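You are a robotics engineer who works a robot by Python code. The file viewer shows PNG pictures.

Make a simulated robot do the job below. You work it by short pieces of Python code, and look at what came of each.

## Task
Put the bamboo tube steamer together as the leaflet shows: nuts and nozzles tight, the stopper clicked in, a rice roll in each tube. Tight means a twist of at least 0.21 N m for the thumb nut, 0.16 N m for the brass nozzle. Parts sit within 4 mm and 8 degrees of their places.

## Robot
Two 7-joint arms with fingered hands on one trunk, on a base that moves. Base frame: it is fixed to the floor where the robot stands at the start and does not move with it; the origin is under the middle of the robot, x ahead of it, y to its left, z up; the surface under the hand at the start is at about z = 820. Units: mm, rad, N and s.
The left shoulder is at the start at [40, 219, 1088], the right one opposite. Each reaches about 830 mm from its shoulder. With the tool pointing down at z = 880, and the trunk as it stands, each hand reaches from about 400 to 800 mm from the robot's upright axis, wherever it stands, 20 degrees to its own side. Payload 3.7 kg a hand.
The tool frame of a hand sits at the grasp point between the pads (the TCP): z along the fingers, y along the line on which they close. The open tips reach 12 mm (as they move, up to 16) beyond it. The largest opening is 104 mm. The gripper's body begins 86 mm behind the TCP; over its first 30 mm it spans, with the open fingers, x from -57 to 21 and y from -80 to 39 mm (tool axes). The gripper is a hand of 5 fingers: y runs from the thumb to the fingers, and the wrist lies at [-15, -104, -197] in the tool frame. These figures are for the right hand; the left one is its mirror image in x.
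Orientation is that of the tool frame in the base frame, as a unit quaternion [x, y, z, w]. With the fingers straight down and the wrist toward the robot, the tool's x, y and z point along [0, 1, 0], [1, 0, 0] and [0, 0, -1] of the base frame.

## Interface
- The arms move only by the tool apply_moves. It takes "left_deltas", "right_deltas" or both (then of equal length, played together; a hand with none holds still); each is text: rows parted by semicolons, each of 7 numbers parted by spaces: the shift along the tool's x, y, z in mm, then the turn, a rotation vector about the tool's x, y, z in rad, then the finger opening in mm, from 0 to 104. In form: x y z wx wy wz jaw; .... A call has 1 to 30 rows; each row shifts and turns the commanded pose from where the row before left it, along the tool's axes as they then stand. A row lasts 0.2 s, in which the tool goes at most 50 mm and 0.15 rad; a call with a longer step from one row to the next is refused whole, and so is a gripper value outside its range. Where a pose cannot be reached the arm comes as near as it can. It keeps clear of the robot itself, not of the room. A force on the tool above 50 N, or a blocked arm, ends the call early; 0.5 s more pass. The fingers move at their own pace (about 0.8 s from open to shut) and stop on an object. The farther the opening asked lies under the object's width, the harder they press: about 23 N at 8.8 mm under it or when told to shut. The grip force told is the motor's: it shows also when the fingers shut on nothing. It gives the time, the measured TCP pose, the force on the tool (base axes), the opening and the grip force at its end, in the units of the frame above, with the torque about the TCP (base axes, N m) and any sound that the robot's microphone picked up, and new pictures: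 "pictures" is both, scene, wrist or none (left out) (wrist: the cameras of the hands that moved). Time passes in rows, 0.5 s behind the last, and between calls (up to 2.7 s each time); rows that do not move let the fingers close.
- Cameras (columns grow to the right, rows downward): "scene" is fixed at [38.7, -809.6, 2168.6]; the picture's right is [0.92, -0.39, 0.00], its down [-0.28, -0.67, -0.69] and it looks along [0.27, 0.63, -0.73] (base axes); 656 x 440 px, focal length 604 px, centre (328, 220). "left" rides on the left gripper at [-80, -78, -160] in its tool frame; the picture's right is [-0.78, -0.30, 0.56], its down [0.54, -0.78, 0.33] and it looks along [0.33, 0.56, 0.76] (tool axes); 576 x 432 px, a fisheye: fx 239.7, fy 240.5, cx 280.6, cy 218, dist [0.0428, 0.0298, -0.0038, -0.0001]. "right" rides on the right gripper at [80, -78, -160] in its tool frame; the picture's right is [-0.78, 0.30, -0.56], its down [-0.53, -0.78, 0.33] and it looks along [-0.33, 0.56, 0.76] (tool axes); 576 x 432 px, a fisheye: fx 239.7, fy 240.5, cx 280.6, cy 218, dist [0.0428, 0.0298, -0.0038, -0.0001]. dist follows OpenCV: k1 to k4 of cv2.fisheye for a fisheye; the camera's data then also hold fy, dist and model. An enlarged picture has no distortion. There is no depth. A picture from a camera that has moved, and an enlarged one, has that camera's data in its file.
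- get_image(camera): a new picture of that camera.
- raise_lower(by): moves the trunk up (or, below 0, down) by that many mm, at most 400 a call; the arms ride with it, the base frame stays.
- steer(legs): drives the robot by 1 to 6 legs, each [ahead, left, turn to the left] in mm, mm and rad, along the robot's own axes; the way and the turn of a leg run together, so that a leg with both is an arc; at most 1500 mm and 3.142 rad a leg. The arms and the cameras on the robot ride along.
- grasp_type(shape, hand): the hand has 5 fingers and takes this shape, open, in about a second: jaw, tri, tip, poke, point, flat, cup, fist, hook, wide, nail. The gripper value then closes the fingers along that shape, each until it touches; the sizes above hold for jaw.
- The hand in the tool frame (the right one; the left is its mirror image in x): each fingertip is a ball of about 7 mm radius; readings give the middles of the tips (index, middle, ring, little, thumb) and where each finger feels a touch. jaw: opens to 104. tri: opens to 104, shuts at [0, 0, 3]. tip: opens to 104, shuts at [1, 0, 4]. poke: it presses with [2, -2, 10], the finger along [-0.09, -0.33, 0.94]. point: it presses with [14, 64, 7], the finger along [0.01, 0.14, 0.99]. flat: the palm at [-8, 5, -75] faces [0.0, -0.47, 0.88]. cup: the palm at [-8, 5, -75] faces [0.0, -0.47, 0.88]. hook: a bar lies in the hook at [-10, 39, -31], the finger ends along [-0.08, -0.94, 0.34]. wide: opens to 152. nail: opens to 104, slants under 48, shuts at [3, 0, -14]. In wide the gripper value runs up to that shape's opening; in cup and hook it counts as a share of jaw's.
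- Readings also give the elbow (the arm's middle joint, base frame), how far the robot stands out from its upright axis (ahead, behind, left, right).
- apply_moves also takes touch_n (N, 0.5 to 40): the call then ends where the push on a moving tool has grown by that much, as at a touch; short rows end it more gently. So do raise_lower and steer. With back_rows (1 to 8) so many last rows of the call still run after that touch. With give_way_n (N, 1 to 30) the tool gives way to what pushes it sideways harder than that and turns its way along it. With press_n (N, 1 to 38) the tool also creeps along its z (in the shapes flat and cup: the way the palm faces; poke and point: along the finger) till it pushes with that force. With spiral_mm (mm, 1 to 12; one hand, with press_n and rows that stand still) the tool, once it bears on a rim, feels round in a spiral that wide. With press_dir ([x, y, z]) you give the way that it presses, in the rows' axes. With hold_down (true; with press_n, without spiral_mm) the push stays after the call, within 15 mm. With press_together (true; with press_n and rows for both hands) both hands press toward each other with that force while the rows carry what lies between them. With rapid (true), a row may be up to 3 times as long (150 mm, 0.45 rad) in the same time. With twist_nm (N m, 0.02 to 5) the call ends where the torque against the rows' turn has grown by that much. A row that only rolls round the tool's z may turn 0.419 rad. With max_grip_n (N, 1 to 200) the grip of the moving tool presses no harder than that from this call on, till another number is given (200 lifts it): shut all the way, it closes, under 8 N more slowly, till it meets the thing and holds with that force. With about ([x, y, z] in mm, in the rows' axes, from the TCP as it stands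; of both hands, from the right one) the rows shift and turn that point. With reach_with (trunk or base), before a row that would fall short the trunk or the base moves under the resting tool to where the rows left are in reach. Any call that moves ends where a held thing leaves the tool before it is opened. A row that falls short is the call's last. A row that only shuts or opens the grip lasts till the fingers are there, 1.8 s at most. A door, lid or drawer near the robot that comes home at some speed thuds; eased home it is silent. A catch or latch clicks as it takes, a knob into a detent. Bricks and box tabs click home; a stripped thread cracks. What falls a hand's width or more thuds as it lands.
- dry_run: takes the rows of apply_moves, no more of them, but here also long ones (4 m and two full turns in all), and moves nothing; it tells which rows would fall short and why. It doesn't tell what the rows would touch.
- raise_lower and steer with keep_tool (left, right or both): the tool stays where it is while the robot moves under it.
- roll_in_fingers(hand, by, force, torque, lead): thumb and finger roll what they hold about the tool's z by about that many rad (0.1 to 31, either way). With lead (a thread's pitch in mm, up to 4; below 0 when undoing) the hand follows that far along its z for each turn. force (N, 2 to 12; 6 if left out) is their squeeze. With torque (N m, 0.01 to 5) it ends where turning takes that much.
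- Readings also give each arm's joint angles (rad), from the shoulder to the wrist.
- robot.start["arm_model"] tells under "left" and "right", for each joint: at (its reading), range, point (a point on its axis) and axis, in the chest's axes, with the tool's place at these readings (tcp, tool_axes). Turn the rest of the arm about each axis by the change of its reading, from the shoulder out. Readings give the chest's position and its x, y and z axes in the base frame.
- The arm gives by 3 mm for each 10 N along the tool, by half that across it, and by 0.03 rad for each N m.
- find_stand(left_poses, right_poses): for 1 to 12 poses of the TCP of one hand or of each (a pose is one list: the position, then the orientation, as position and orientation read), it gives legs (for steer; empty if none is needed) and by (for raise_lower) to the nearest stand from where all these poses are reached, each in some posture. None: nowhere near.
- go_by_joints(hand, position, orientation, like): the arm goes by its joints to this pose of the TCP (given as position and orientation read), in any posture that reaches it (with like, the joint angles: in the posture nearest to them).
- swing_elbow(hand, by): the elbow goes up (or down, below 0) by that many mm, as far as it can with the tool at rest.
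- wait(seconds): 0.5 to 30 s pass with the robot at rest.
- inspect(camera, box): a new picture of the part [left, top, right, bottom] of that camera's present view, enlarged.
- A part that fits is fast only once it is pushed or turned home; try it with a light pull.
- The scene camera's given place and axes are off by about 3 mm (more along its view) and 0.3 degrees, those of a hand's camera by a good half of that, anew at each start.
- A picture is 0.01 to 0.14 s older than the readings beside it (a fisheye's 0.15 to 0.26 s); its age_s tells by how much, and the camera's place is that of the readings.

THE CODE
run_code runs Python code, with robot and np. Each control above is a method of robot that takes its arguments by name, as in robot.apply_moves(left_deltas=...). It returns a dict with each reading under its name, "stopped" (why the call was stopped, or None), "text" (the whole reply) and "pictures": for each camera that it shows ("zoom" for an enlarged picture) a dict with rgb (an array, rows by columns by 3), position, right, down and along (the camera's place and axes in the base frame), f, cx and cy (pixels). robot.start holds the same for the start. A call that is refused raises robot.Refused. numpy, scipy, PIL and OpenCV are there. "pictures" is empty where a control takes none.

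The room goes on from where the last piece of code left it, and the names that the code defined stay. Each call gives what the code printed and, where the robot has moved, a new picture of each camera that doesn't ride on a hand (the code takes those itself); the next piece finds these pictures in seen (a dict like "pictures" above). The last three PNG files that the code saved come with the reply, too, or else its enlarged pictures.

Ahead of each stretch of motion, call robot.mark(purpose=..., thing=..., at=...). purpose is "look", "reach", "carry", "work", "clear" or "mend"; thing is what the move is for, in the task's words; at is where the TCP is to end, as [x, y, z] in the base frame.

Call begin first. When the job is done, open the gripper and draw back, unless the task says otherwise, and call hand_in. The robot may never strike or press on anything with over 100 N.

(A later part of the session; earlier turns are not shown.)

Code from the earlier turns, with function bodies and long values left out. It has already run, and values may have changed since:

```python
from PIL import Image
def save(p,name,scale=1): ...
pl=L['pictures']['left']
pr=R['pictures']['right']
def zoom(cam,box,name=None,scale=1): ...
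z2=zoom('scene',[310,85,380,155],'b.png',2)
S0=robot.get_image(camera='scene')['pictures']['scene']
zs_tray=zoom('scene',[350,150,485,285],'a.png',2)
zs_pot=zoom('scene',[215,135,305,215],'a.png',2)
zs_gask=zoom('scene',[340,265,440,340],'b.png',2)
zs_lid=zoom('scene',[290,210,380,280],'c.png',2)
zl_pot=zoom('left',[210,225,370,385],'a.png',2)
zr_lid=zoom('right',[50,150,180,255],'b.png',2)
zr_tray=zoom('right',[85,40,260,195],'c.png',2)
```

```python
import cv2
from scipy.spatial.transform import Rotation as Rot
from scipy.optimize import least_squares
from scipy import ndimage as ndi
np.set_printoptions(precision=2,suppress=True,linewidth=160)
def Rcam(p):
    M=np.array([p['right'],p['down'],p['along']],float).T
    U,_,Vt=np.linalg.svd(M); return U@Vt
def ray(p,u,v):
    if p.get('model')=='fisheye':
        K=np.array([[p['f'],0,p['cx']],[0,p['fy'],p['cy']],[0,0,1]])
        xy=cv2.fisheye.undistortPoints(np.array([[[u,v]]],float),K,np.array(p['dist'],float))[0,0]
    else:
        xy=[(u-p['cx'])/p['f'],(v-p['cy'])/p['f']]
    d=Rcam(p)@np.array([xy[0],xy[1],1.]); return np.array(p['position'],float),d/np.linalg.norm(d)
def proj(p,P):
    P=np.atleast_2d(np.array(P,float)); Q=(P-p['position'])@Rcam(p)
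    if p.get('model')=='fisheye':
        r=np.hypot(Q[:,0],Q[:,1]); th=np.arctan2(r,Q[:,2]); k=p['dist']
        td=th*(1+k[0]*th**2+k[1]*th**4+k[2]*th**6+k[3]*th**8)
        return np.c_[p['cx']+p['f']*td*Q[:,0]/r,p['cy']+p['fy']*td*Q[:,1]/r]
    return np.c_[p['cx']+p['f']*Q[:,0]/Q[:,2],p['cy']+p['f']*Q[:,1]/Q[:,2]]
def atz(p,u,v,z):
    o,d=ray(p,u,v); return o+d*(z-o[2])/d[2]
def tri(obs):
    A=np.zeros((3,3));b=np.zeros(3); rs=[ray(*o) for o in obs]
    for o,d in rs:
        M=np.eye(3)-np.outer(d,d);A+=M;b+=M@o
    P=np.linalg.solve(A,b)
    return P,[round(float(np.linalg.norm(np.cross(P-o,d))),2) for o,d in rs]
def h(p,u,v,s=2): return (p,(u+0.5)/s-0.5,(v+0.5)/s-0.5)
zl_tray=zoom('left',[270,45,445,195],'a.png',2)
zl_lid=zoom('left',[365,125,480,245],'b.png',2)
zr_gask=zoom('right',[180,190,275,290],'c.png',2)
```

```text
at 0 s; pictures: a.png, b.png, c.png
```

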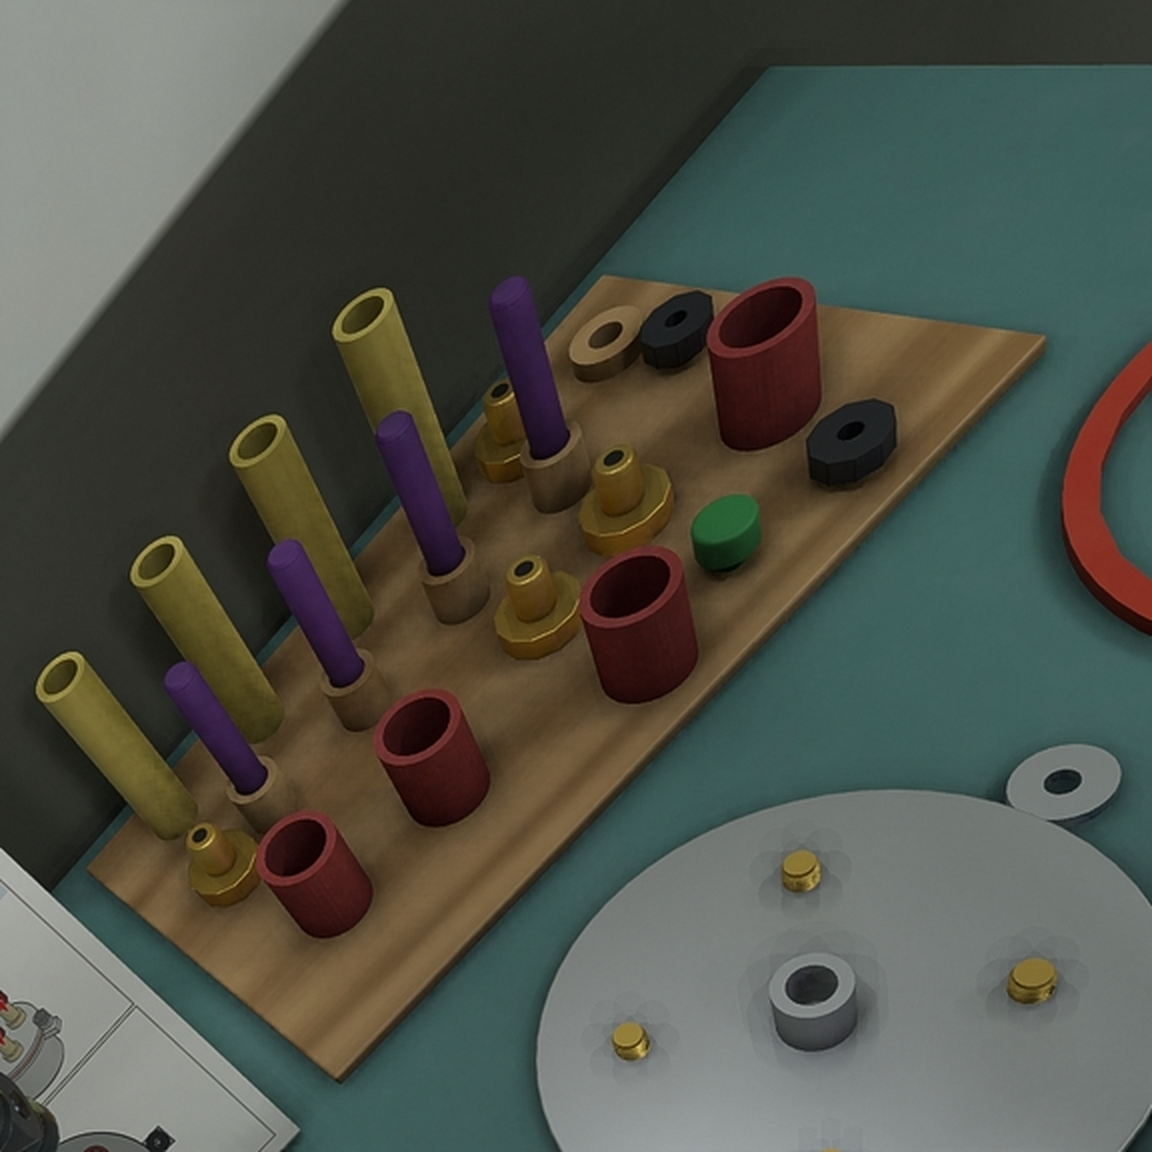

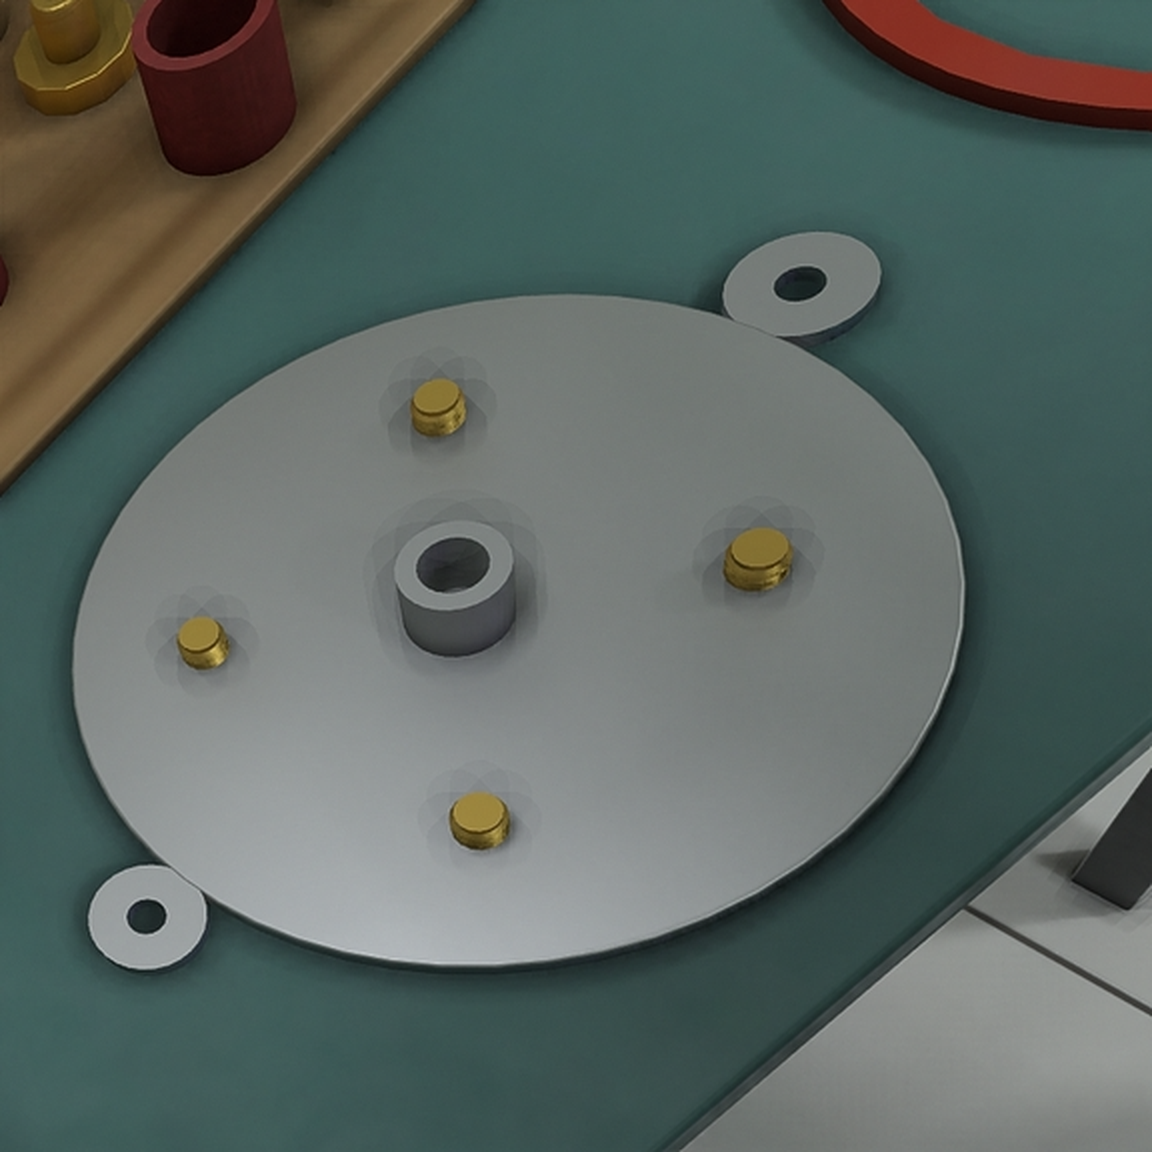

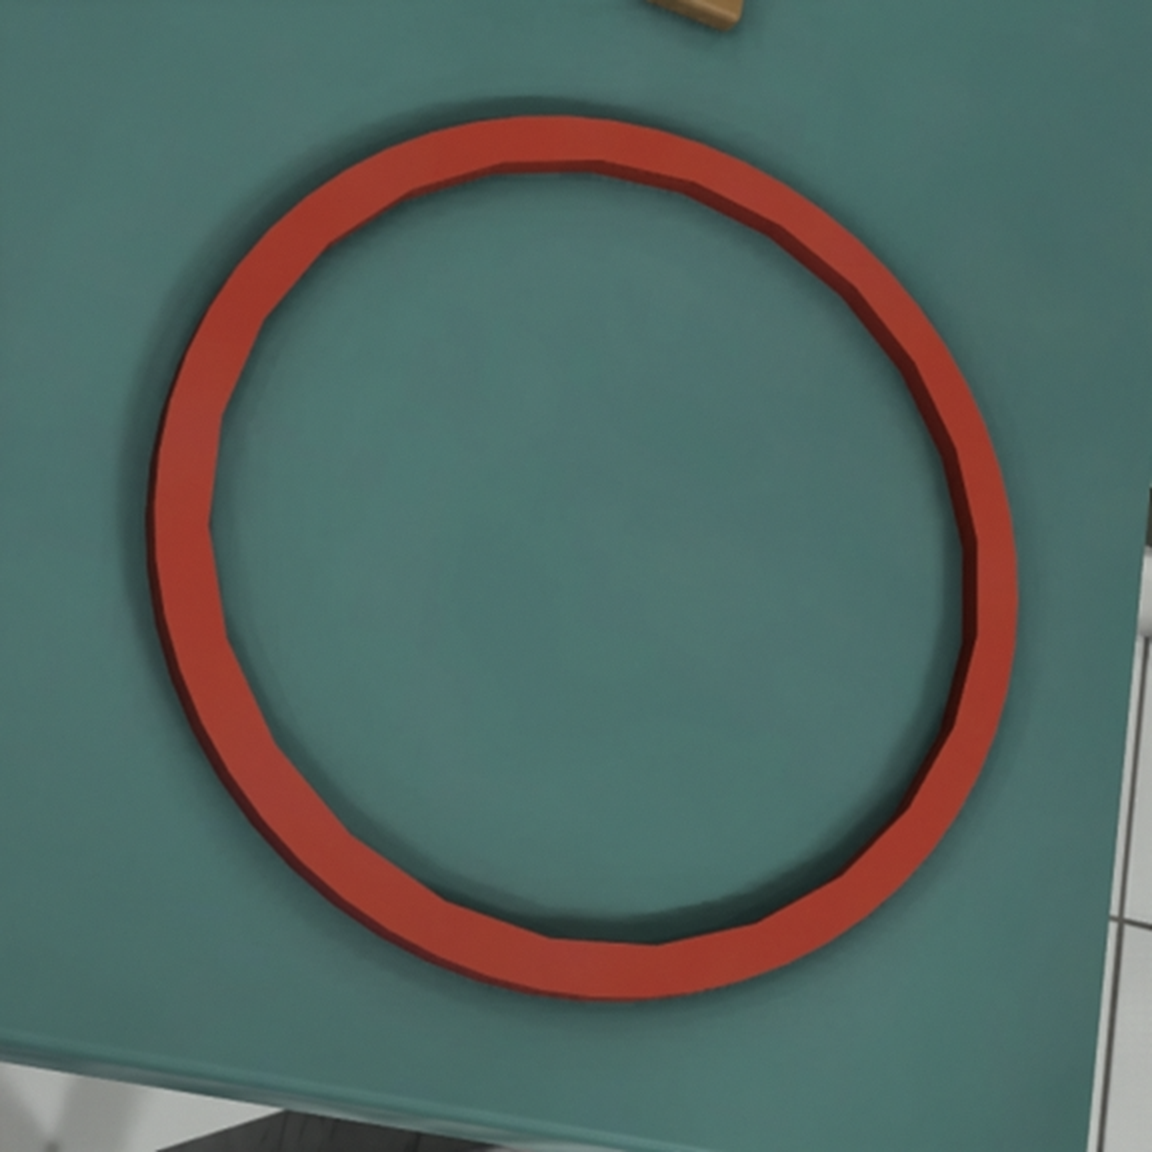

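```python
OBS={}
def add(p,cam,d):
    for k,(u,v) in d.items(): OBS.setdefault(k,[]).append((cam,)+h(p,u,v))
add(zs_tray,'scene',dict(T1=(530,77),T2=(625,149),T3=(722,225),T4=(824,302),R1=(492,174),R2=(588,249),R3=(686,328),R4=(789,408),S1=(348,294),S2=(438,381),S3=(507,518),S4=(763,628),N1=(418,239),N2=(599,478),N3=(694,546),N4=(850,484),stop=(592,619),A=(653,709),B=(891,632),ring=(930,595),c1=(718,852),c2=(1053,622)))
add(zl_tray,'left',dict(T1=(60,676),T2=(156,561),T3=(258,441),T4=(363,314),R1=(180,675),R2=(285,553),R3=(395,424),R4=(510,292),S1=(297,847),S2=(417,727),S3=(632,583),S4=(762,315),N1=(201,834),N2=(525,568),N3=(613,458),N4=(499,391),stop=(726,517),A=(850,430),B=(676,319),ring=(604,335),c1=(1046,337),c2=(604,275),c3=(340,1076),c4=(88,869)))
add(zr_tray,'right',dict(T1=(527,298),T2=(693,403),T3=(837,493),T4=(965,573),R1=(562,437),R2=(725,532),R3=(866,613),R4=(993,686),S1=(442,610),S2=(617,705),S3=(790,848),S4=(1033,885),N1=(455,522),N2=(817,775),N3=(925,822),stop=(886,913),A=(972,975),B=(1061,848),ring=(1054,807),c1=(1062,1067),c2=(1111,801),c3=(197,719),c4=(428,423)))
add(zl_lid,'left',dict(l1=(199,634),l2=(436,397),l3=(762,547),l4=(479,810),neck=(453,565),eL=(146,916),eR=(800,284)))
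add(zr_lid,'right',dict(l1=(571,412),l2=(877,513),l3=(781,736),l4=(432,650),neck=(673,553),eL=(207,455),eR=(1044,692)))
add(zs_lid,'scene',dict(l2=(880,459)))
add(zs_pot,'scene',dict(sL=(592,168),knob=(461,152)))
add(zl_pot,'left',dict(sL=(288,641),knob=(207,792),sR=(832,113)))
for k,o in OBS.items():
    if len(o)>1: print(k,*tri([x[1:] for x in o]))
zr_pot=zoom('right',[0,100,60,190],'a.png',2)
zl_gask=zoom('left',[435,55,545,145],'b.png',2)
```

```text
T1 [784.38 403.54 941.32] [3.01, 3.62, 2.0]
T2 [801.88 341.97 940.65] [3.03, 3.34, 1.82]
T3 [818.21 280.04 940.52] [2.72, 3.44, 2.07]
T4 [835.22 218.25 940.67] [2.72, 3.27, 1.99]
R1 [742.9  360.64 930.72] [2.99, 3.58, 2.13]
R2 [760.31 299.11 930.07] [3.1, 3.54, 2.22]
R3 [776.83 237.56 930.18] [2.66, 3.44, 2.86]
R4 [794.27 176.09 929.61] [2.76, 3.65, 2.37]
S1 [671.17 360.9  879.44] [3.74, 4.29, 1.73]
S2 [685.47 295.27 877.59] [3.52, 3.81, 2.05]
S3 [674.85 205.78 878.85] [3.43, 3.26, 1.81]
S4 [749.36 106.47 877.25] [2.27, 3.19, 1.63]
N1 [725.01 393.24 867.57] [3.15, 3.48, 2.04]
N2 [731.79 221.79 866.02] [2.64, 3.04, 1.56]
N3 [751.95 169.65 864.57] [2.55, 2.62, 1.59]
N4 [836.09 174.49 864.85] [2.16, 2.16]
stop [695.2  157.83 853.69] [2.41, 2.38, 2.07]
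A [698.84 106.28 846.95] [2.04, 2.21, 1.48]
B [817.46 104.12 846.49] [2.25, 2.64, 1.67]
ring [848.95 120.77 840.18] [2.11, 2.39, 1.78]
c1 [694.19  37.21 829.52] [2.57, 3.27, 1.56]
c2 [898.78  93.41 829.07] [1.62, 2.42, 2.0]
c3 [586.38 397.15 839.38] [2.58, 2.58]
c4 [789.29 454.53 836.62] [1.93, 1.93]
l1 [526.32 301.49 844.88] [1.19, 1.19]
l2 [551.36 223.54 841.4 ] [2.4, 1.29, 2.9]
l3 [470.59 201.36 843.95] [0.9, 0.9]
l4 [448.4  279.27 845.42] [0.72, 0.72]
neck [498.52 251.63 859.57] [1.15, 1.15]
eL [469.74 351.97 835.21] [0.92, 0.92]
eR [527.42 150.84 832.45] [0.97, 0.97]
sL [388.19 607.21 961.52] [2.41, 2.41]
knob [373.14 695.13 905.96] [0.53, 0.53]
at 0 s; pictures: a.png, b.png
```

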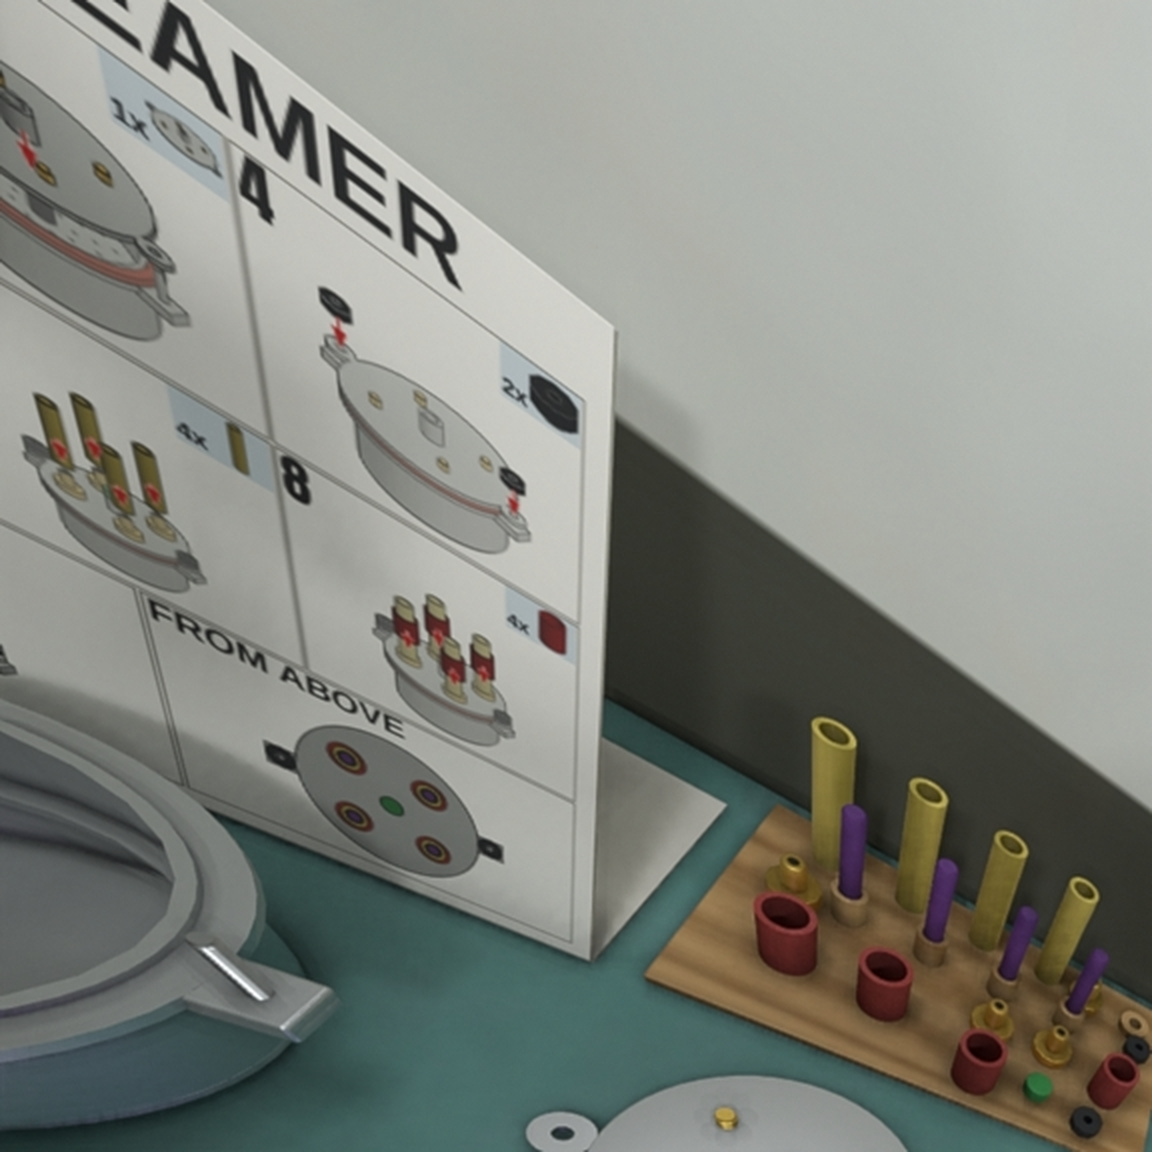

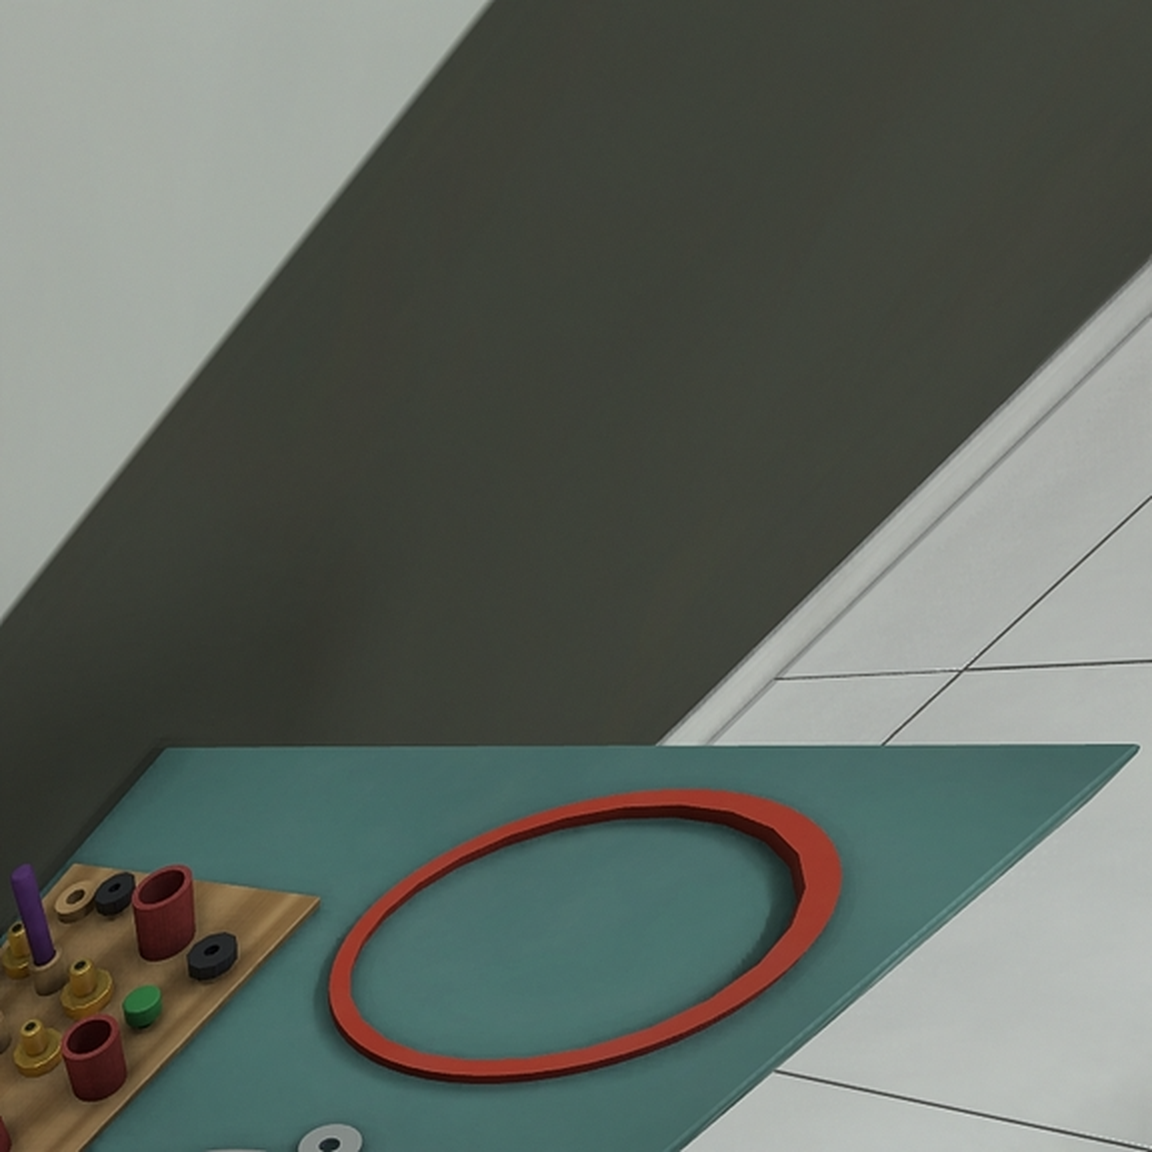

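```python
add(zr_pot,'right',dict(sR=(207,950),lf1=(615,330),lf2=(591,958),lf3=(726,804)))
add(zs_tray,'scene',dict(lf3=(412,170)))
add(zr_tray,'right',dict(lf3=(339,426)))
add(zl_tray,'left',dict(lf2=(300,1130)))
add(zr_tray,'right',dict(lf2=(104,695)))
add(z2,'scene',dict(lf1=(1043,391)))
CAL={c:np.zeros(6) for c in ['scene','left','right']}
def fix(p,c):
    c=CAL[c] if isinstance(c,str) else c
    q=dict(p); R0=Rcam(p); R1=R0@Rot.from_rotvec(c[3:]).as_matrix()
    q['position']=np.array(p['position'],float)+R0@c[:3]; q['right'],q['down'],q['along']=R1.T
    return q
GROUPS=[['T1','T2','T3','T4'],['R1','R2','R3','R4'],['S1','S2','S3','S4'],['N1','N2','N3','N4'],['A','B'],['c1','c2','c3','c4'],['l1','l2','l3','l4'],['eL','eR'],['sL','sR']]
PRI={} # name -> (xyz, sigma xyz)
PTS={}
def BA(verbose=True):
    keys=[k for k,o in OBS.items() if len(o)>1]
    P0=np.array([tri([(fix(x[1],x[0]),x[2],x[3]) for x in OBS[k]])[0] for k in keys])
    poses={}; rows=[]
    for i,k in enumerate(keys):
        for cam,p,u,v in OBS[k]:
            key=(cam,tuple(np.round(p['position'],1)),tuple(np.round(p['along'],3)))
            j=poses.setdefault(key,len(poses))
            o,d=ray(p,u,v); R0=Rcam(p)
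            rows.append((i,['scene','left','right'].index(cam),j,o,R0,R0.T@d,(1.0 if k[0] in 'Rc' or k[:2]=='lf' else 0.5)*0.8/p['f']))
    I=np.array([r[0] for r in rows]);C=np.array([r[1] for r in rows]);J=np.array([r[2] for r in rows]);O=np.array([r[3] for r in rows]);RR=np.array([r[4] for r in rows]);D=np.array([r[5] for r in rows]);SG=np.array([r[6] for r in rows])
    sig=np.array([[3,3,5,.005,.005,.005],[1.8,1.8,1.8,.003,.003,.003],[1.8,1.8,1.8,.003,.003,.003]])
    sp=np.array([[.01,.01,.01,1e-5,1e-5,1e-5] if k[0]=='scene' else [.5,.5,.5,.001,.001,.001] for k in poses])
    n=len(poses)
    def un(x): return x[:18].reshape(3,6)*sig,x[18:18+6*n].reshape(n,6)*sp,x[18+6*n:].reshape(-1,3)
    def f(x):
        c,e,P=un(x); t=c[C]+e[J]
        Q=np.einsum('nji,nj->ni',RR,P[I]-O)-t[:,:3]
        Q=Rot.from_rotvec(-t[:,3:]).apply(Q); Q/=np.linalg.norm(Q,axis=1)[:,None]
        r=[((Q-D)/SG[:,None]).ravel(),x[:18+6*n]]
        for g in GROUPS:
            zz=np.array([P[keys.index(k),2] for k in g if k in keys])
            if len(zz)>1: r.append((zz-zz.mean())/0.2)
        for k,(v,s) in PRI.items():
            if k in keys: r.append((P[keys.index(k)]-v)/np.array(s))
        return np.concatenate(r)
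    s=least_squares(f,np.r_[np.zeros(18+6*n),P0.ravel()],loss='soft_l1',f_scale=2)
    c,e,P=un(s.x)
    for i,cn in enumerate(['scene','left','right']): CAL[cn]=c[i]
    res=np.linalg.norm(s.fun[:3*len(rows)].reshape(-1,3),axis=1)
    for i,k in enumerate(keys):
        PTS[k]=P[i]
        if verbose: print(k,P[i],res[I==i].round(1))
    print('cal',np.c_[c[:,:3],c[:,3:]*1000],'cost',s.cost)
    return s
_=BA()
```

```text
T1 [783.85 403.16 939.02] [0.6 0.7 0.4]
T2 [801.18 341.41 938.96] [0.1 0.7 1.2]
T3 [817.65 279.42 938.95] [0.3 0.3 0.1]
T4 [835.02 217.73 939.01] [0.5 0.3 0.5]
R1 [742.99 360.32 927.95] [0.3 0.2 0.3]
R2 [760.23 298.5  927.94] [0.2 0.1 0.3]
R3 [777.06 236.84 927.95] [0.6 0.7 1.2]
R4 [794.33 175.32 927.94] [0.3 0.6 0.7]
S1 [672.34 361.07 874.91] [1.2 2.4 1.3]
S2 [685.84 294.52 874.79] [1.8 2.  0.7]
S3 [676.17 204.93 874.98] [1.9 1.2 0.6]
S4 [750.05 105.42 874.92] [0.3 1.1 1.7]
N1 [726.4 393.7 862.8] [1.  1.3 0.6]
N2 [732.73 221.1  862.75] [0.6 0.  0.9]
N3 [752.31 168.62 862.62] [0.7 1.1 0.9]
N4 [836.29 174.88 862.68] [0.9 0.9]
stop [696.24 156.66 850.52] [0.8 1.6 1.1]
A [699.71 104.93 844.24] [1.  1.1 0.2]
B [818.24 103.21 844.28] [0.3 0.3 0.5]
ring [849.56 119.94 838.13] [0.2 1.1 0.8]
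c1 [695.25  35.62 827.14] [0.5 1.3 0.5]
c2 [899.32  92.59 827.15] [0.4 0.5 0.1]
c3 [592.83 400.04 827.16] [1.  1.8]
c4 [798.24 458.18 827.15] [0.1 0.1]
l1 [530.38 301.72 836.01] [0.3 0.3]
l2 [552.79 222.58 836.02] [0.5 0.9 0.7]
l3 [473.41 199.62 836.03] [0.3 0.4]
l4 [451.21 278.94 836.05] [0.5 0.6]
neck [501.93 250.83 851.45] [0.5 0.7]
eL [473.13 353.37 824.82] [0.2 0.4]
eR [531.06 148.42 824.83] [0.2 0.2]
sL [395.85 641.48 924.01] [0.4 0.4]
knob [385.09 762.17 839.85] [0. 0.]
sR [450.99 432.96 924.01] [0.6 4.8]
lf1 [ 727.34  465.35 1085.2 ] [0.1 0. ]
lf2 [583.93 426.99 822.23] [0.9 0.8 0.7]
lf3 [765.48 475.14 824.69] [0.4 0.3 0.6]
cal [[-2.84  0.08  0.72 -3.07  0.81 -6.06]
 [-1.76 -0.1  -0.41 -1.48 -0.2  -0.17]
 [ 0.65  0.76  1.83 -0.78  1.82 -2.38]] cost 40.14799383542873
at 0 s; pictures: none, as the robot has not moved
```

```python
from PIL import ImageDraw
def ortho(p,cam,c,z,half,n=600,grid=10,lab=True):
    q=fix(p,cam); s=np.linspace(half,-half,n)
    X,Y=np.meshgrid(c[0]+s,c[1]+s,indexing='ij')
    uv=proj(q,np.c_[X.ravel(),Y.ravel(),np.full(X.size,z)]).astype(np.float32)
    im=cv2.remap(p['rgb'],uv[:,0].reshape(n,n),uv[:,1].reshape(n,n),cv2.INTER_CUBIC)
    im=Image.fromarray(im); d=ImageDraw.Draw(im)
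    if grid:
        k=(n-1)/(2*half)
        for x in np.arange(np.ceil((c[0]-half)/grid)*grid,c[0]+half,grid):
            r=(c[0]+half-x)*k; d.line([0,r,8,r],fill=(255,255,0)); d.text((10,r-5),'%d'%x,fill=(255,255,0))
        for y in np.arange(np.ceil((c[1]-half)/grid)*grid,c[1]+half,grid):
            r=(c[1]+half-y)*k; d.line([r,0,r,8],fill=(255,255,0)); d.text((r-8,10),'%d'%y,fill=(255,255,0))
    return im
def hcat(ims,name):
    ims=[Image.fromarray(i) if isinstance(i,np.ndarray) else i for i in ims]
    W=sum(i.width for i in ims);H=max(i.height for i in ims);o=Image.new('RGB',(W,H));x=0
    for i in ims:o.paste(i,(x,0));x+=i.width
    o.save(name)
def circ(c,r,z,n=72,a0=0,a1=2*np.pi):
    a=np.linspace(a0,a1,n); return np.c_[c[0]+r*np.cos(a),c[1]+r*np.sin(a),np.full(n,z)]
def over(p,cam,curves,s=2,dots=True):
    q=fix(p,cam) if cam else p; im=Image.fromarray(p['rgb']); im=im.resize((im.width*s,im.height*s),Image.LANCZOS); d=ImageDraw.Draw(im)
    cols=[(0,255,255),(255,255,0),(255,0,255),(0,255,0),(255,128,0),(255,255,255)]
    for i,C in enumerate(curves):
        uv=(proj(q,C)+.5)*s-.5
        for u,v in uv: d.ellipse([u-1,v-1,u+1,v+1],fill=cols[i%6])
    return im
def fitc(views,z=None,r=None):
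    # views: list of (p,cam,[(u,v) in 2x px]) ; horizontal circle
    rs=[ray(fix(p,c),*h(p,u,v)[1:]) for p,c,L in views for u,v in L]
    O=np.array([a for a,b in rs]);D=np.array([b for a,b in rs])
    def f(x):
        zz=x[3] if z is None else z; rr=x[2] if r is None else r
        P=O+D*((zz-O[:,2])/D[:,2])[:,None]; return np.hypot(P[:,0]-x[0],P[:,1]-x[1])-rr
    z0=z if z else 880; P=O+D*((z0-O[:,2])/D[:,2])[:,None]
    s=least_squares(f,[P[:,0].mean(),P[:,1].mean(),50,z0]); return s.x,s.fun.round(1)
print('flange outer',*fitc([(zs_pot,'scene',[(476,470),(505,385),(570,315),(690,257),(830,237),(500,555),(560,618),(680,672),(800,686)]),(zl_pot,'left',[(650,84),(540,112),(430,205),(760,112),(905,275),(933,420),(915,570),(850,680),(650,778),(520,752),(440,682)])]))
print('lip inner',*fitc([(zs_pot,'scene',[(539,460),(563,380),(620,325),(700,287),(790,268),(560,530),(620,590),(700,620),(800,629)]),(zl_pot,'left',[(640,141),(540,165),(450,250),(730,165),(810,245),(853,370),(845,500),(800,610)])]))
print('lip outer',*fitc([(zs_pot,'scene',[(521,465),(548,375),(610,315),(695,273),(790,255),(545,540),(610,601),(700,633),(800,642)]),(zl_pot,'left',[(640,122),(535,148),(440,237),(745,152),(825,235),(875,380),(862,520),(815,620)])]))
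print('ledge inner',*fitc([(zs_pot,'scene',[(585,520),(608,470),(660,430),(720,405),(800,390),(880,395)]),(zl_pot,'left',[(670,193),(600,205),(540,255),(490,340),(740,208),(790,235)])]))
print('gasket outer',*fitc([(zs_gask,'scene',[(660,131),(480,165),(365,242),(850,170),(1000,277),(1088,470),(1040,650),(900,760),(720,794),(540,755)]),(zr_gask,'right',[(550,115),(350,165),(210,320),(153,520),(200,735),(360,915),(620,998),(850,920),(990,740),(1018,590),(945,370),(760,175)])]))
print('gasket inner',*fitc([(zs_gask,'scene',[(609,168),(523,191),(447,230),(385,282),(703,167),(796,184),(880,220),(950,271),(1003,335),(1036,407),(1045,487),(1030,565),(993,635),(933,691),(858,731),(768,752),(670,751),(580,735)]),(zr_gask,'right',[(502,162),(410,191),(329,245),(263,322),(222,415),(210,524),(229,637),(276,742),(350,833),(445,900),(552,938),(660,943),(760,921),(845,876),(910,808),(955,726),(976,635),(977,541),(955,448),(913,361),(852,287),(778,224),(693,181),(600,160)])]))
print('lid',*fitc([(zl_lid,'left',[(570,294),(350,333),(150,490),(73,670),(130,830),(300,937),(480,964),(750,890),(920,720),(963,580),(890,410)]),(zr_lid,'right',[(620,325),(400,372),(237,600),(300,755),(450,850),(640,880),(880,820),(1014,610),(920,440),(770,350)]),(zs_lid,'scene',[(680,178),(850,220),(980,330),(1028,480),(990,615),(232,470),(270,610),(380,715)])]))
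print('plate',*fitc([(zs_pot,'scene',[(232,225),(265,140),(350,80),(470,54),(650,105),(704,190),(270,305),(360,350),(450,361)]),(zl_pot,'left',[(107,820),(130,690),(190,598),(130,945),(190,1015),(255,1034),(340,985),(395,890),(408,800)])],z=822))
```

```text
flange outer [422.02 534.68  93.26 893.88] [-0.3 -0.9 -0.5 -0.3  0.2 -0.5 -0.7 -0.4  0.3  0.5 -0.2 -0.1 -0.1 -0.3 -0.6  1.1  0.9 -0.   1.4  0.6]
lip inner [421.75 535.07  75.19 897.3 ] [-0.6  0.1  0.2  0.   0.7 -0.3  0.9  0.3 -0.2  0.5 -0.1 -1.3  1.  -0.  -0.9 -1.   0.7]
lip outer [422.28 535.36  80.69 897.27] [-0.6 -0.3 -0.1  0.6  0.6  0.1  1.   0.1 -0.1  0.5 -0.1 -1.2  0.8 -0.3 -0.5 -0.5  0.1]
ledge inner [425.92 544.38  71.39 845.22] [-1.4  1.4  1.1  0.3 -0.4 -1.7  0.1  1.9  0.  -0.4 -0.8 -0.1]
gasket outer [572.2    4.93  92.39 825.37] [ 0.7  0.6  0.3  0.9  0.2  0.3  1.2  1.1  0.1 -1.6  0.1  0.  -1.8 -0.5  0.7  0.4  0.3 -0.7  0.2  0.9 -2.8 -0.7]
gasket inner [572.37   4.35  82.61 826.18] [ 0.  -0.8 -0.9 -0.1  0.1  0.8  1.   1.   0.6  0.3 -0.4 -0.4  0.1  0.1  0.2 -0.1 -0.7  0.   0.  -0.1 -0.3 -0.   0.2 -0.  -0.1  0.1  0.3  0.3  0.3 -0.   0.1
  0.6  0.3  0.2 -0.3 -0.2 -0.4 -0.3 -0.9 -0.3 -0.  -0.1]
lid [501.79 250.85  92.71 825.6 ] [ 0.1  0.8 -3.3  0.1  0.7 -0.4 -0.2 -0.8 -1.5  0.   0.7  0.4  0.1 -0.3  0.7  0.5 -0.4  0.4  0.  -3.1 -0.3  0.2  2.3  1.3  0.3  1.  -0.4  0.4  0.6]
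plate [383.82 759.53  72.72 822.  ] [-0.9 -0.8 -0.  -0.2 -1.2  1.1  0.4  0.5  0.9  0.4 -1.  -0.3  2.7  0.5 -0.3 -1.9 -0.1  0.1]
at 0 s; pictures: none, as the robot has not moved
```

```python
TH=np.radians(15.4); U=np.array([np.cos(TH),np.sin(TH),0]); V=np.array([-np.sin(TH),np.cos(TH),0]); Z=np.array([0,0,1.])
def uv(P): P=np.array(P,float); return np.r_[P[:2]@U[:2],P[:2]@V[:2],P[2:]]
def xy(u,v,z=0): return U*u+V*v+Z*z
s0=fix(S0,'scene')
for n,(u,v) in dict(fl=(190,153),fr=(392,362),br=(517,270)).items(): print(n,uv(atz(s0,u,v,820)))
for n,(u,v) in dict(legFL=(234,299),legBR=(452,432),wall1=(240,283),wall2=(280,260),door=(30,400),wallb=(470,420),wallb2=(500,440)).items(): print(n,uv(atz(s0,u,v,0)))
for k,P in PTS.items(): print(k,uv(P))
l0=fix(pl,'left'); r0=fix(pr,'right')
for (u,v) in [(105,830),(125,720),(175,675),(240,657),(310,690),(355,745),(368,820)]:
    print('base',[atz(r0,u/2,v/2,z) for z in (200,300)])
for (u,v) in [(948,650),(975,575),(1040,528),(1100,515),(975,735)]:
    print('baseL',[atz(l0,u/2,v/2,z) for z in (200,300)])
z=zoom('scene',[0,100,420,440],'a.png',2)
save(S0,'b.png',2)
```

```text
fl [431.96 744.19 820.  ]
fr [ 434.36 -276.98  820.  ]
br [ 914.24 -277.38  820.  ]
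legFL [471.  691.4   0. ]
legBR [ 786.32 -319.39    0.  ]
wall1 [539.03 749.7    0.  ]
wall2 [757.17 749.     0.  ]
door [-399.33  768.03    0.  ]
wallb [ 873.7  -328.49    0.  ]
wallb2 [ 903.37 -449.37    0.  ]
T1 [862.77 180.53 939.02]
T2 [863.08 116.39 938.96]
T3 [862.49  52.26 938.95]
T4 [862.86 -11.83 939.01]
R1 [811.99 150.08 927.95]
R2 [812.2   85.9  927.94]
R3 [812.05  21.98 927.95]
R4 [812.37 -41.91 927.94]
S1 [744.09 169.56 874.91]
S2 [739.43 101.82 874.79]
S3 [706.31  18.01 874.98]
S4 [751.11 -97.55 874.92]
N1 [804.87 186.66 862.8 ]
N2 [765.14  18.58 862.75]
N3 [770.08 -37.22 862.62]
N4 [852.7  -53.48 862.68]
stop [712.85 -33.86 850.52]
A [702.45 -84.65 844.24]
B [ 816.27 -117.78  844.28]
ring [ 850.91 -109.98  838.13]
c1 [ 679.75 -150.28  827.14]
c2 [ 891.62 -149.55  827.15]
c3 [677.77 228.25 827.16]
c4 [891.25 229.75 827.15]
l1 [591.46 150.04 836.01]
l2 [592.05  67.79 836.02]
l3 [509.43  66.74 836.03]
l4 [509.08 149.1  836.05]
neck [550.51 108.53 851.45]
eL [549.98 215.04 824.82]
eR [551.41   2.06 824.83]
sL [551.98 513.32 924.01]
knob [573.66 632.54 839.85]
sR [549.77 297.65 924.01]
lf1 [ 824.8   255.49 1085.2 ]
lf2 [676.36 256.59 822.23]
lf3 [864.18 254.8  824.69]
base [array([-188.97,  209.93,  200.  ]), array([-140.36,  201.47,  300.  ])]
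base [array([ 28.26, 261.09, 200.  ]), array([ 57.23, 248.  , 300.  ])]
base [array([154.66, 213.13, 200.  ]), array([172.19, 204.38, 300.  ])]
base [array([248.74, 113.98, 200.  ]), array([257.76, 114.2 , 300.  ])]
base [array([251.49, -45.15, 200.  ]), array([260.27, -30.54, 300.  ])]
base [array([ 180.33, -181.02,  200.  ]), array([ 195.54, -154.12,  300.  ])]
base [array([  32.58, -270.68,  200.  ]), array([  61.15, -235.67,  300.  ])]
baseL [array([159.44, 235.35, 200.  ]), array([173.17, 246.64, 300.  ])]
baseL [array([255.68, 119.4 , 200.  ]), array([260.34, 141.61, 300.  ])]
baseL [array([260.67, -40.69, 200.  ]), array([264.86,  -3.39, 300.  ])]
baseL [array([ 212.51, -159.12,  200.  ]), array([ 221.24, -110.67,  300.  ])]
baseL [array([ -8.27, 260.93, 200.  ]), array([ 21.27, 269.81, 300.  ])]
at 0 s; pictures: a.png, b.png
```

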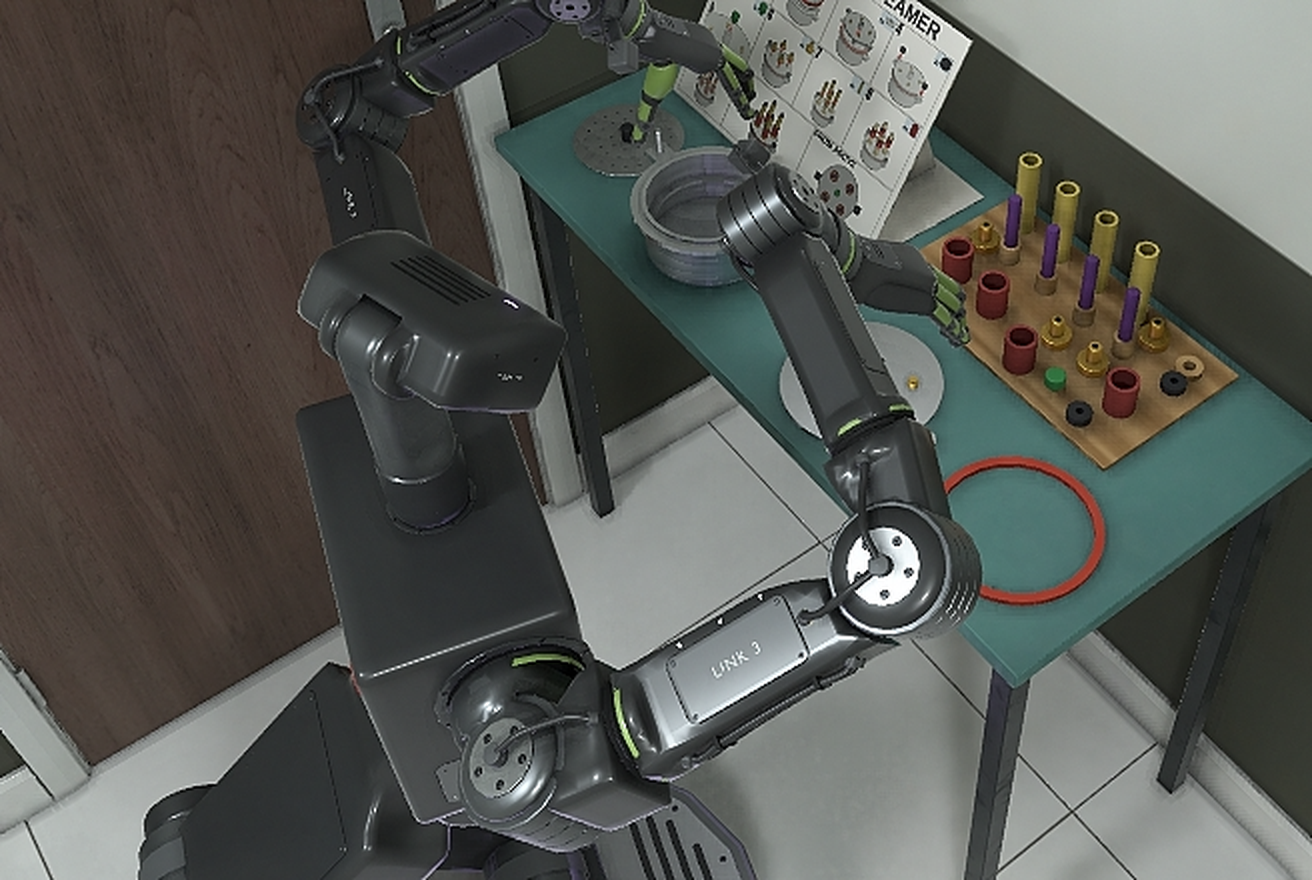

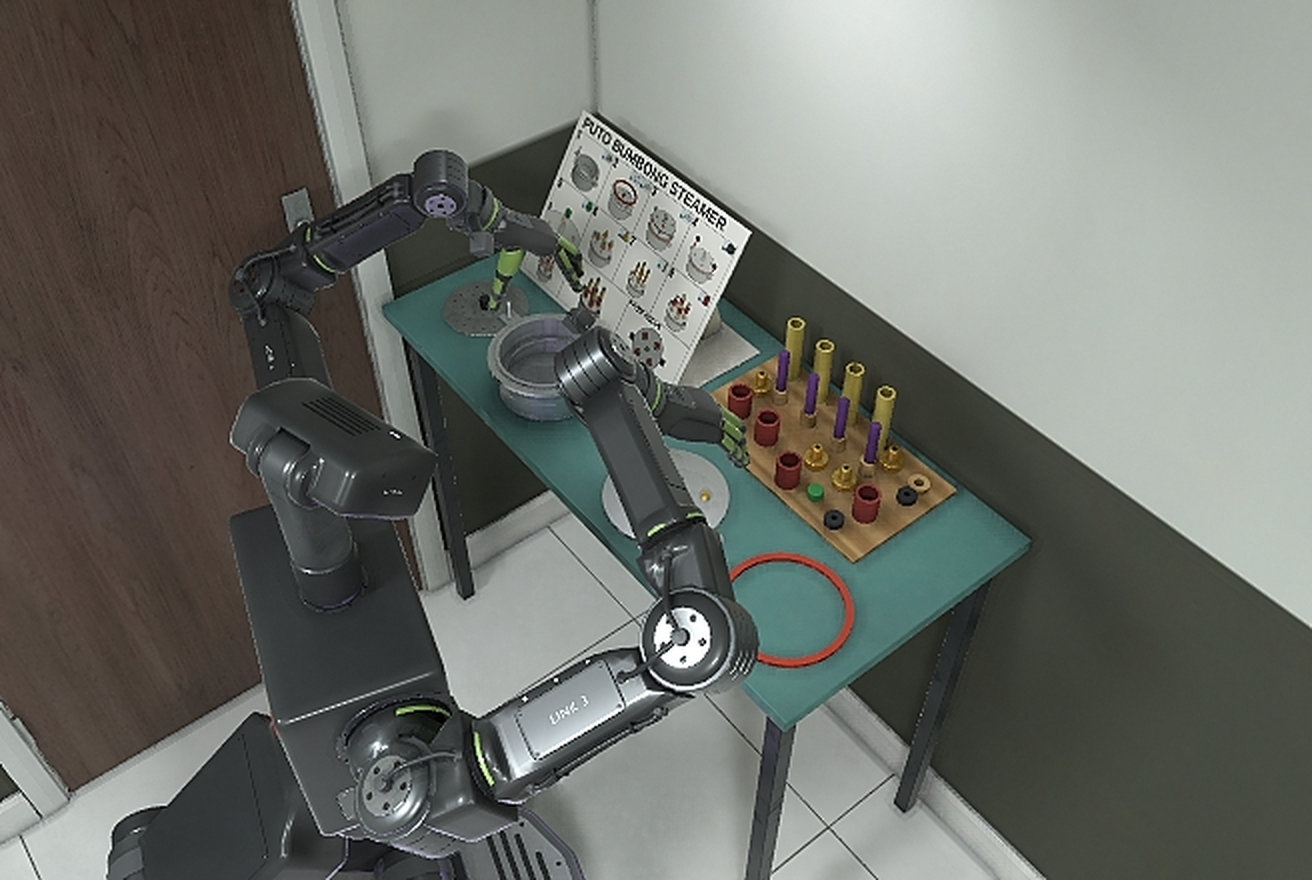

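```python
AM=robot.start['arm_model']
def fk(side,q,full=False):
    m=AM[side]; R=np.eye(3); t=np.zeros(3); pts=[]; axs=[]
    for i in range(7):
        a=np.array(m['axis'][i]); a=a/np.linalg.norm(a); p=np.array(m['point'][i])
        pts.append(R@p+t); axs.append(R@a)
        Ri=Rot.from_rotvec(a*(q[i]-m['at'][i])).as_matrix()
        t=R@(p-Ri@p)+t; R=R@Ri
    P=R@np.array(m['tcp'])+t; Rt=R@np.array(m['tool_axes']).T
    return (P,Rt,np.array(pts),np.array(axs)) if full else (P,Rt)
def ik(side,P,Rt,q0,qref=None,it=60):
    q=np.array(q0,float); lo,hi=np.array(AM[side]['range']).T
    for k in range(it):
        p,R,pts,ax=fk(side,q,True)
        e=np.r_[(P-p)/300,Rot.from_matrix(Rt@R.T).as_rotvec()]
        J=np.r_[np.cross(ax,p-pts).T/300,ax.T]
        Ji=J.T@np.linalg.inv(J@J.T+1e-3*np.eye(6))
        dq=Ji@e
        if k<it-12:
            g=-0.3*((q-(lo+hi)/2)/((hi-lo)/2))**5 if qref is None else 0.2*(qref-q)
            dq+=(np.eye(7)-Ji@J)@g
        dq*=min(1,0.4/np.abs(dq).max()); q=np.clip(q+dq,lo+.02,hi-.02)
    p,R,pts,ax=fk(side,q,True)
    return q,np.linalg.norm(P-p)+300*np.linalg.norm(Rot.from_matrix(Rt@R.T).as_rotvec()),pts
def Rdown(yaw):  # tool y at this heading (base frame), z down
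    c,s=np.cos(yaw),np.sin(yaw); return np.array([[-s,c,0],[c,s,0],[0,0,-1.]]).T
def RT(deg,tx=0,ty=0): # yaw in the table's frame, then tilts about the tool's x and y
    return Rdown(TH+np.radians(deg))@Rot.from_euler('XY',[tx,ty],degrees=True).as_matrix()
def test(stand,poses):
    su,sv,hd,zc=stand; C=xy(su,sv,zc); Rc=Rot.from_euler('z',TH+np.radians(hd)).as_matrix()
    for n,side,p,yaw in poses:
        q0={'right':[0.9,0.5,-0.8,1.3,-1.2,1.3,-0.8],'left':[0.3,0.9,0.3,1.6,1.2,-1.3,0.4]}[side]
        q,e,pts=ik(side,Rc.T@(xy(*p)-C),Rc.T@RT(yaw),q0)
        print('%-8s'%n,'err %.0f'%e,q,'elbow',uv(Rc@pts[3]+C).round(),'d %.0f'%np.linalg.norm(pts[5]-pts[1]))
poses=[('plate','left',(573,632,838),20),('platein','left',(551,405,870),-10),('lpark','left',(480,600,1000),-30),
('gask','right',(490,-210,830),45),('gaskon','right',(490,344,905),45),('lid','right',(550,108,845),30),('lidon','right',(551,405,925),30),
('A','right',(702,-85,838),20),('B','right',(816,-118,838),60),('sL','right',(552,512,930),55),('sR','right',(550,298,930),50),('N4','right',(853,-53,850),90),('N4b','right',(853,-53,850),45),('N1','right',(805,187,850),-30),
('T1','right',(863,180,925),20),('T4','right',(863,-12,925),10),('R1up','right',(812,150,1050),20),('far','right',(592,446,1140),50),('farlow','right',(592,446,925),50),('nearR','right',(510,364,1140),45)]
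for st in [(230,170,0,1190),(230,200,0,1150)]:
    print(st); test(st,poses)
```

```text
(230, 170, 0, 1190)
plate    err 0 [-0.42  0.66  0.51  2.1   0.6  -1.26  0.33] elbow [186. 590. 961.] d 338
platein  err 19 [-0.11  1.12 -0.35  2.49  0.47 -1.24  0.85] elbow [ 272.  670. 1046.] d 233
lpark    err 0 [-0.64  0.85  1.19  2.22  1.63 -1.63 -0.45] elbow [ 158.  637. 1030.] d 307
gask     err 328 [ 2.04  2.01 -2.45  2.09 -1.51  0.78 -2.98] elbow [ 166. -344. 1121.] d 341
gaskon   err 0 [ 1.56 -0.17 -1.87  2.02 -2.38  1.27 -1.53] elbow [ 578.   21. 1181.] d 360
lid      err 0 [ 1.05  0.74 -1.7   2.38 -2.79  1.3  -1.89] elbow [ 483. -249. 1064.] d 265
lidon    err 0 [ 1.61 -0.34 -1.82  1.65 -2.22  1.29 -1.5 ] elbow [ 562.   72. 1198.] d 444
A        err 0 [ 1.17  1.13 -1.6   1.92 -2.32  0.73 -2.4 ] elbow [ 410. -330. 1129.] d 383
B        err 0 [ 1.15  0.76 -1.31  0.99 -1.24  0.99  2.08] elbow [ 493. -257. 1096.] d 556
sL       err 127 [ 1.45 -0.38 -1.69  1.22 -2.16  1.05 -2.19] elbow [ 554.   85. 1153.] d 523
sR       err 0 [ 1.6   0.1  -1.81  2.06 -2.3   1.11 -1.82] elbow [ 587.  -62. 1193.] d 350
N4       err 16 [ 1.33  0.2  -1.28  0.05 -1.18  1.48  1.32] elbow [ 576.  -94. 1120.] d 611
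N4b      err 248 [ 1.16  0.62 -1.23  1.   -1.57  0.9  -2.98] elbow [ 519. -220. 1088.] d 554
N1       err 0 [ 1.47 -0.05 -1.94  1.12 -2.16  1.35 -1.25] elbow [ 583.  -18. 1152.] d 538
T1       err 0 [ 1.56  0.18 -1.8   1.13 -1.94  0.85 -2.34] elbow [ 585.  -89. 1183.] d 537
T4       err 0 [ 1.55  0.63 -1.77  1.37 -1.98  0.85 -2.37] elbow [ 537. -222. 1182.] d 499
R1up     err 0 [ 1.79  0.38 -1.71  1.48 -1.84  1.08 -2.28] elbow [ 565. -149. 1253.] d 478
far      err 0 [ 2.05 -0.31 -1.55  1.3  -1.57  1.12 -2.29] elbow [ 532.   63. 1327.] d 509
farlow   err 0 [ 1.55 -0.33 -1.78  1.4  -2.13  0.99 -2.05] elbow [ 563.   70. 1181.] d 492
nearR    err 0 [ 2.17 -0.1  -1.51  1.83 -1.61  1.18 -1.85] elbow [ 527.   -1. 1369.] d 404
(230, 200, 0, 1150)
plate    err 0 [-0.46  0.8   0.49  2.24  0.63 -1.34  0.54] elbow [191. 652. 952.] d 302
platein  err 81 [ 0.34  1.17 -0.7   2.49  0.55 -1.39  1.04] elbow [ 328.  704. 1029.] d 233
lpark    err 0 [-0.62  0.94  1.26  2.31  1.71 -1.66 -0.27] elbow [ 174.  684. 1008.] d 283
gask     err 342 [ 2.29  2.18 -2.35  2.06 -1.52  1.16 -2.98] elbow [ 151. -290. 1027.] d 350
gaskon   err 0 [ 1.71 -0.09 -1.82  2.15 -2.28  1.26 -1.49] elbow [ 581.   25. 1188.] d 326
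lid      err 0 [ 1.1   0.87 -1.6   2.49 -2.65  1.3  -1.96] elbow [ 465. -251. 1049.] d 235
lidon    err 0 [ 1.77 -0.25 -1.79  1.79 -2.11  1.28 -1.46] elbow [ 566.   76. 1206.] d 413
A        err 0 [ 1.26  1.23 -1.58  1.95 -2.14  0.75 -2.55] elbow [ 389. -313. 1110.] d 376
B        err 0 [ 1.22  0.82 -1.31  0.99 -1.21  1.08  2.07] elbow [ 487. -240. 1076.] d 556
sL       err 46 [ 1.63 -0.38 -1.7   1.37 -2.03  1.04 -2.12] elbow [ 556.  115. 1166.] d 498
sR       err 0 [ 1.7   0.2  -1.76  2.16 -2.19  1.11 -1.85] elbow [ 582.  -66. 1186.] d 323
N4       err 13 [ 1.39  0.26 -1.29  0.08 -1.18  1.55  1.33] elbow [ 577.  -84. 1099.] d 611
N4b      err 258 [ 1.19  0.67 -1.16  1.02 -1.56  1.   -2.98] elbow [ 513. -205. 1061.] d 552
N1       err 0 [ 1.57  0.06 -1.94  1.28 -2.11  1.38 -1.25] elbow [ 587.  -23. 1145.] d 514
T1       err 0 [ 1.63  0.28 -1.77  1.21 -1.88  0.9  -2.39] elbow [ 579.  -89. 1164.] d 524
T4       err 0 [ 1.61  0.7  -1.73  1.39 -1.9   0.9  -2.49] elbow [ 524. -212. 1157.] d 495
R1up     err 0 [ 1.84  0.45 -1.66  1.49 -1.76  1.13 -2.37] elbow [ 553. -141. 1228.] d 476
far      err 0 [ 2.11 -0.21 -1.49  1.36 -1.51  1.17 -2.32] elbow [ 531.   64. 1308.] d 499
farlow   err 0 [ 1.68 -0.23 -1.76  1.55 -2.04  1.01 -2.02] elbow [ 572.   71. 1181.] d 464
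nearR    err 0 [ 2.21  0.01 -1.43  1.86 -1.52  1.24 -1.92] elbow [ 521.   -4. 1343.] d 397
at 0 s; pictures: none, as the robot has not moved
```

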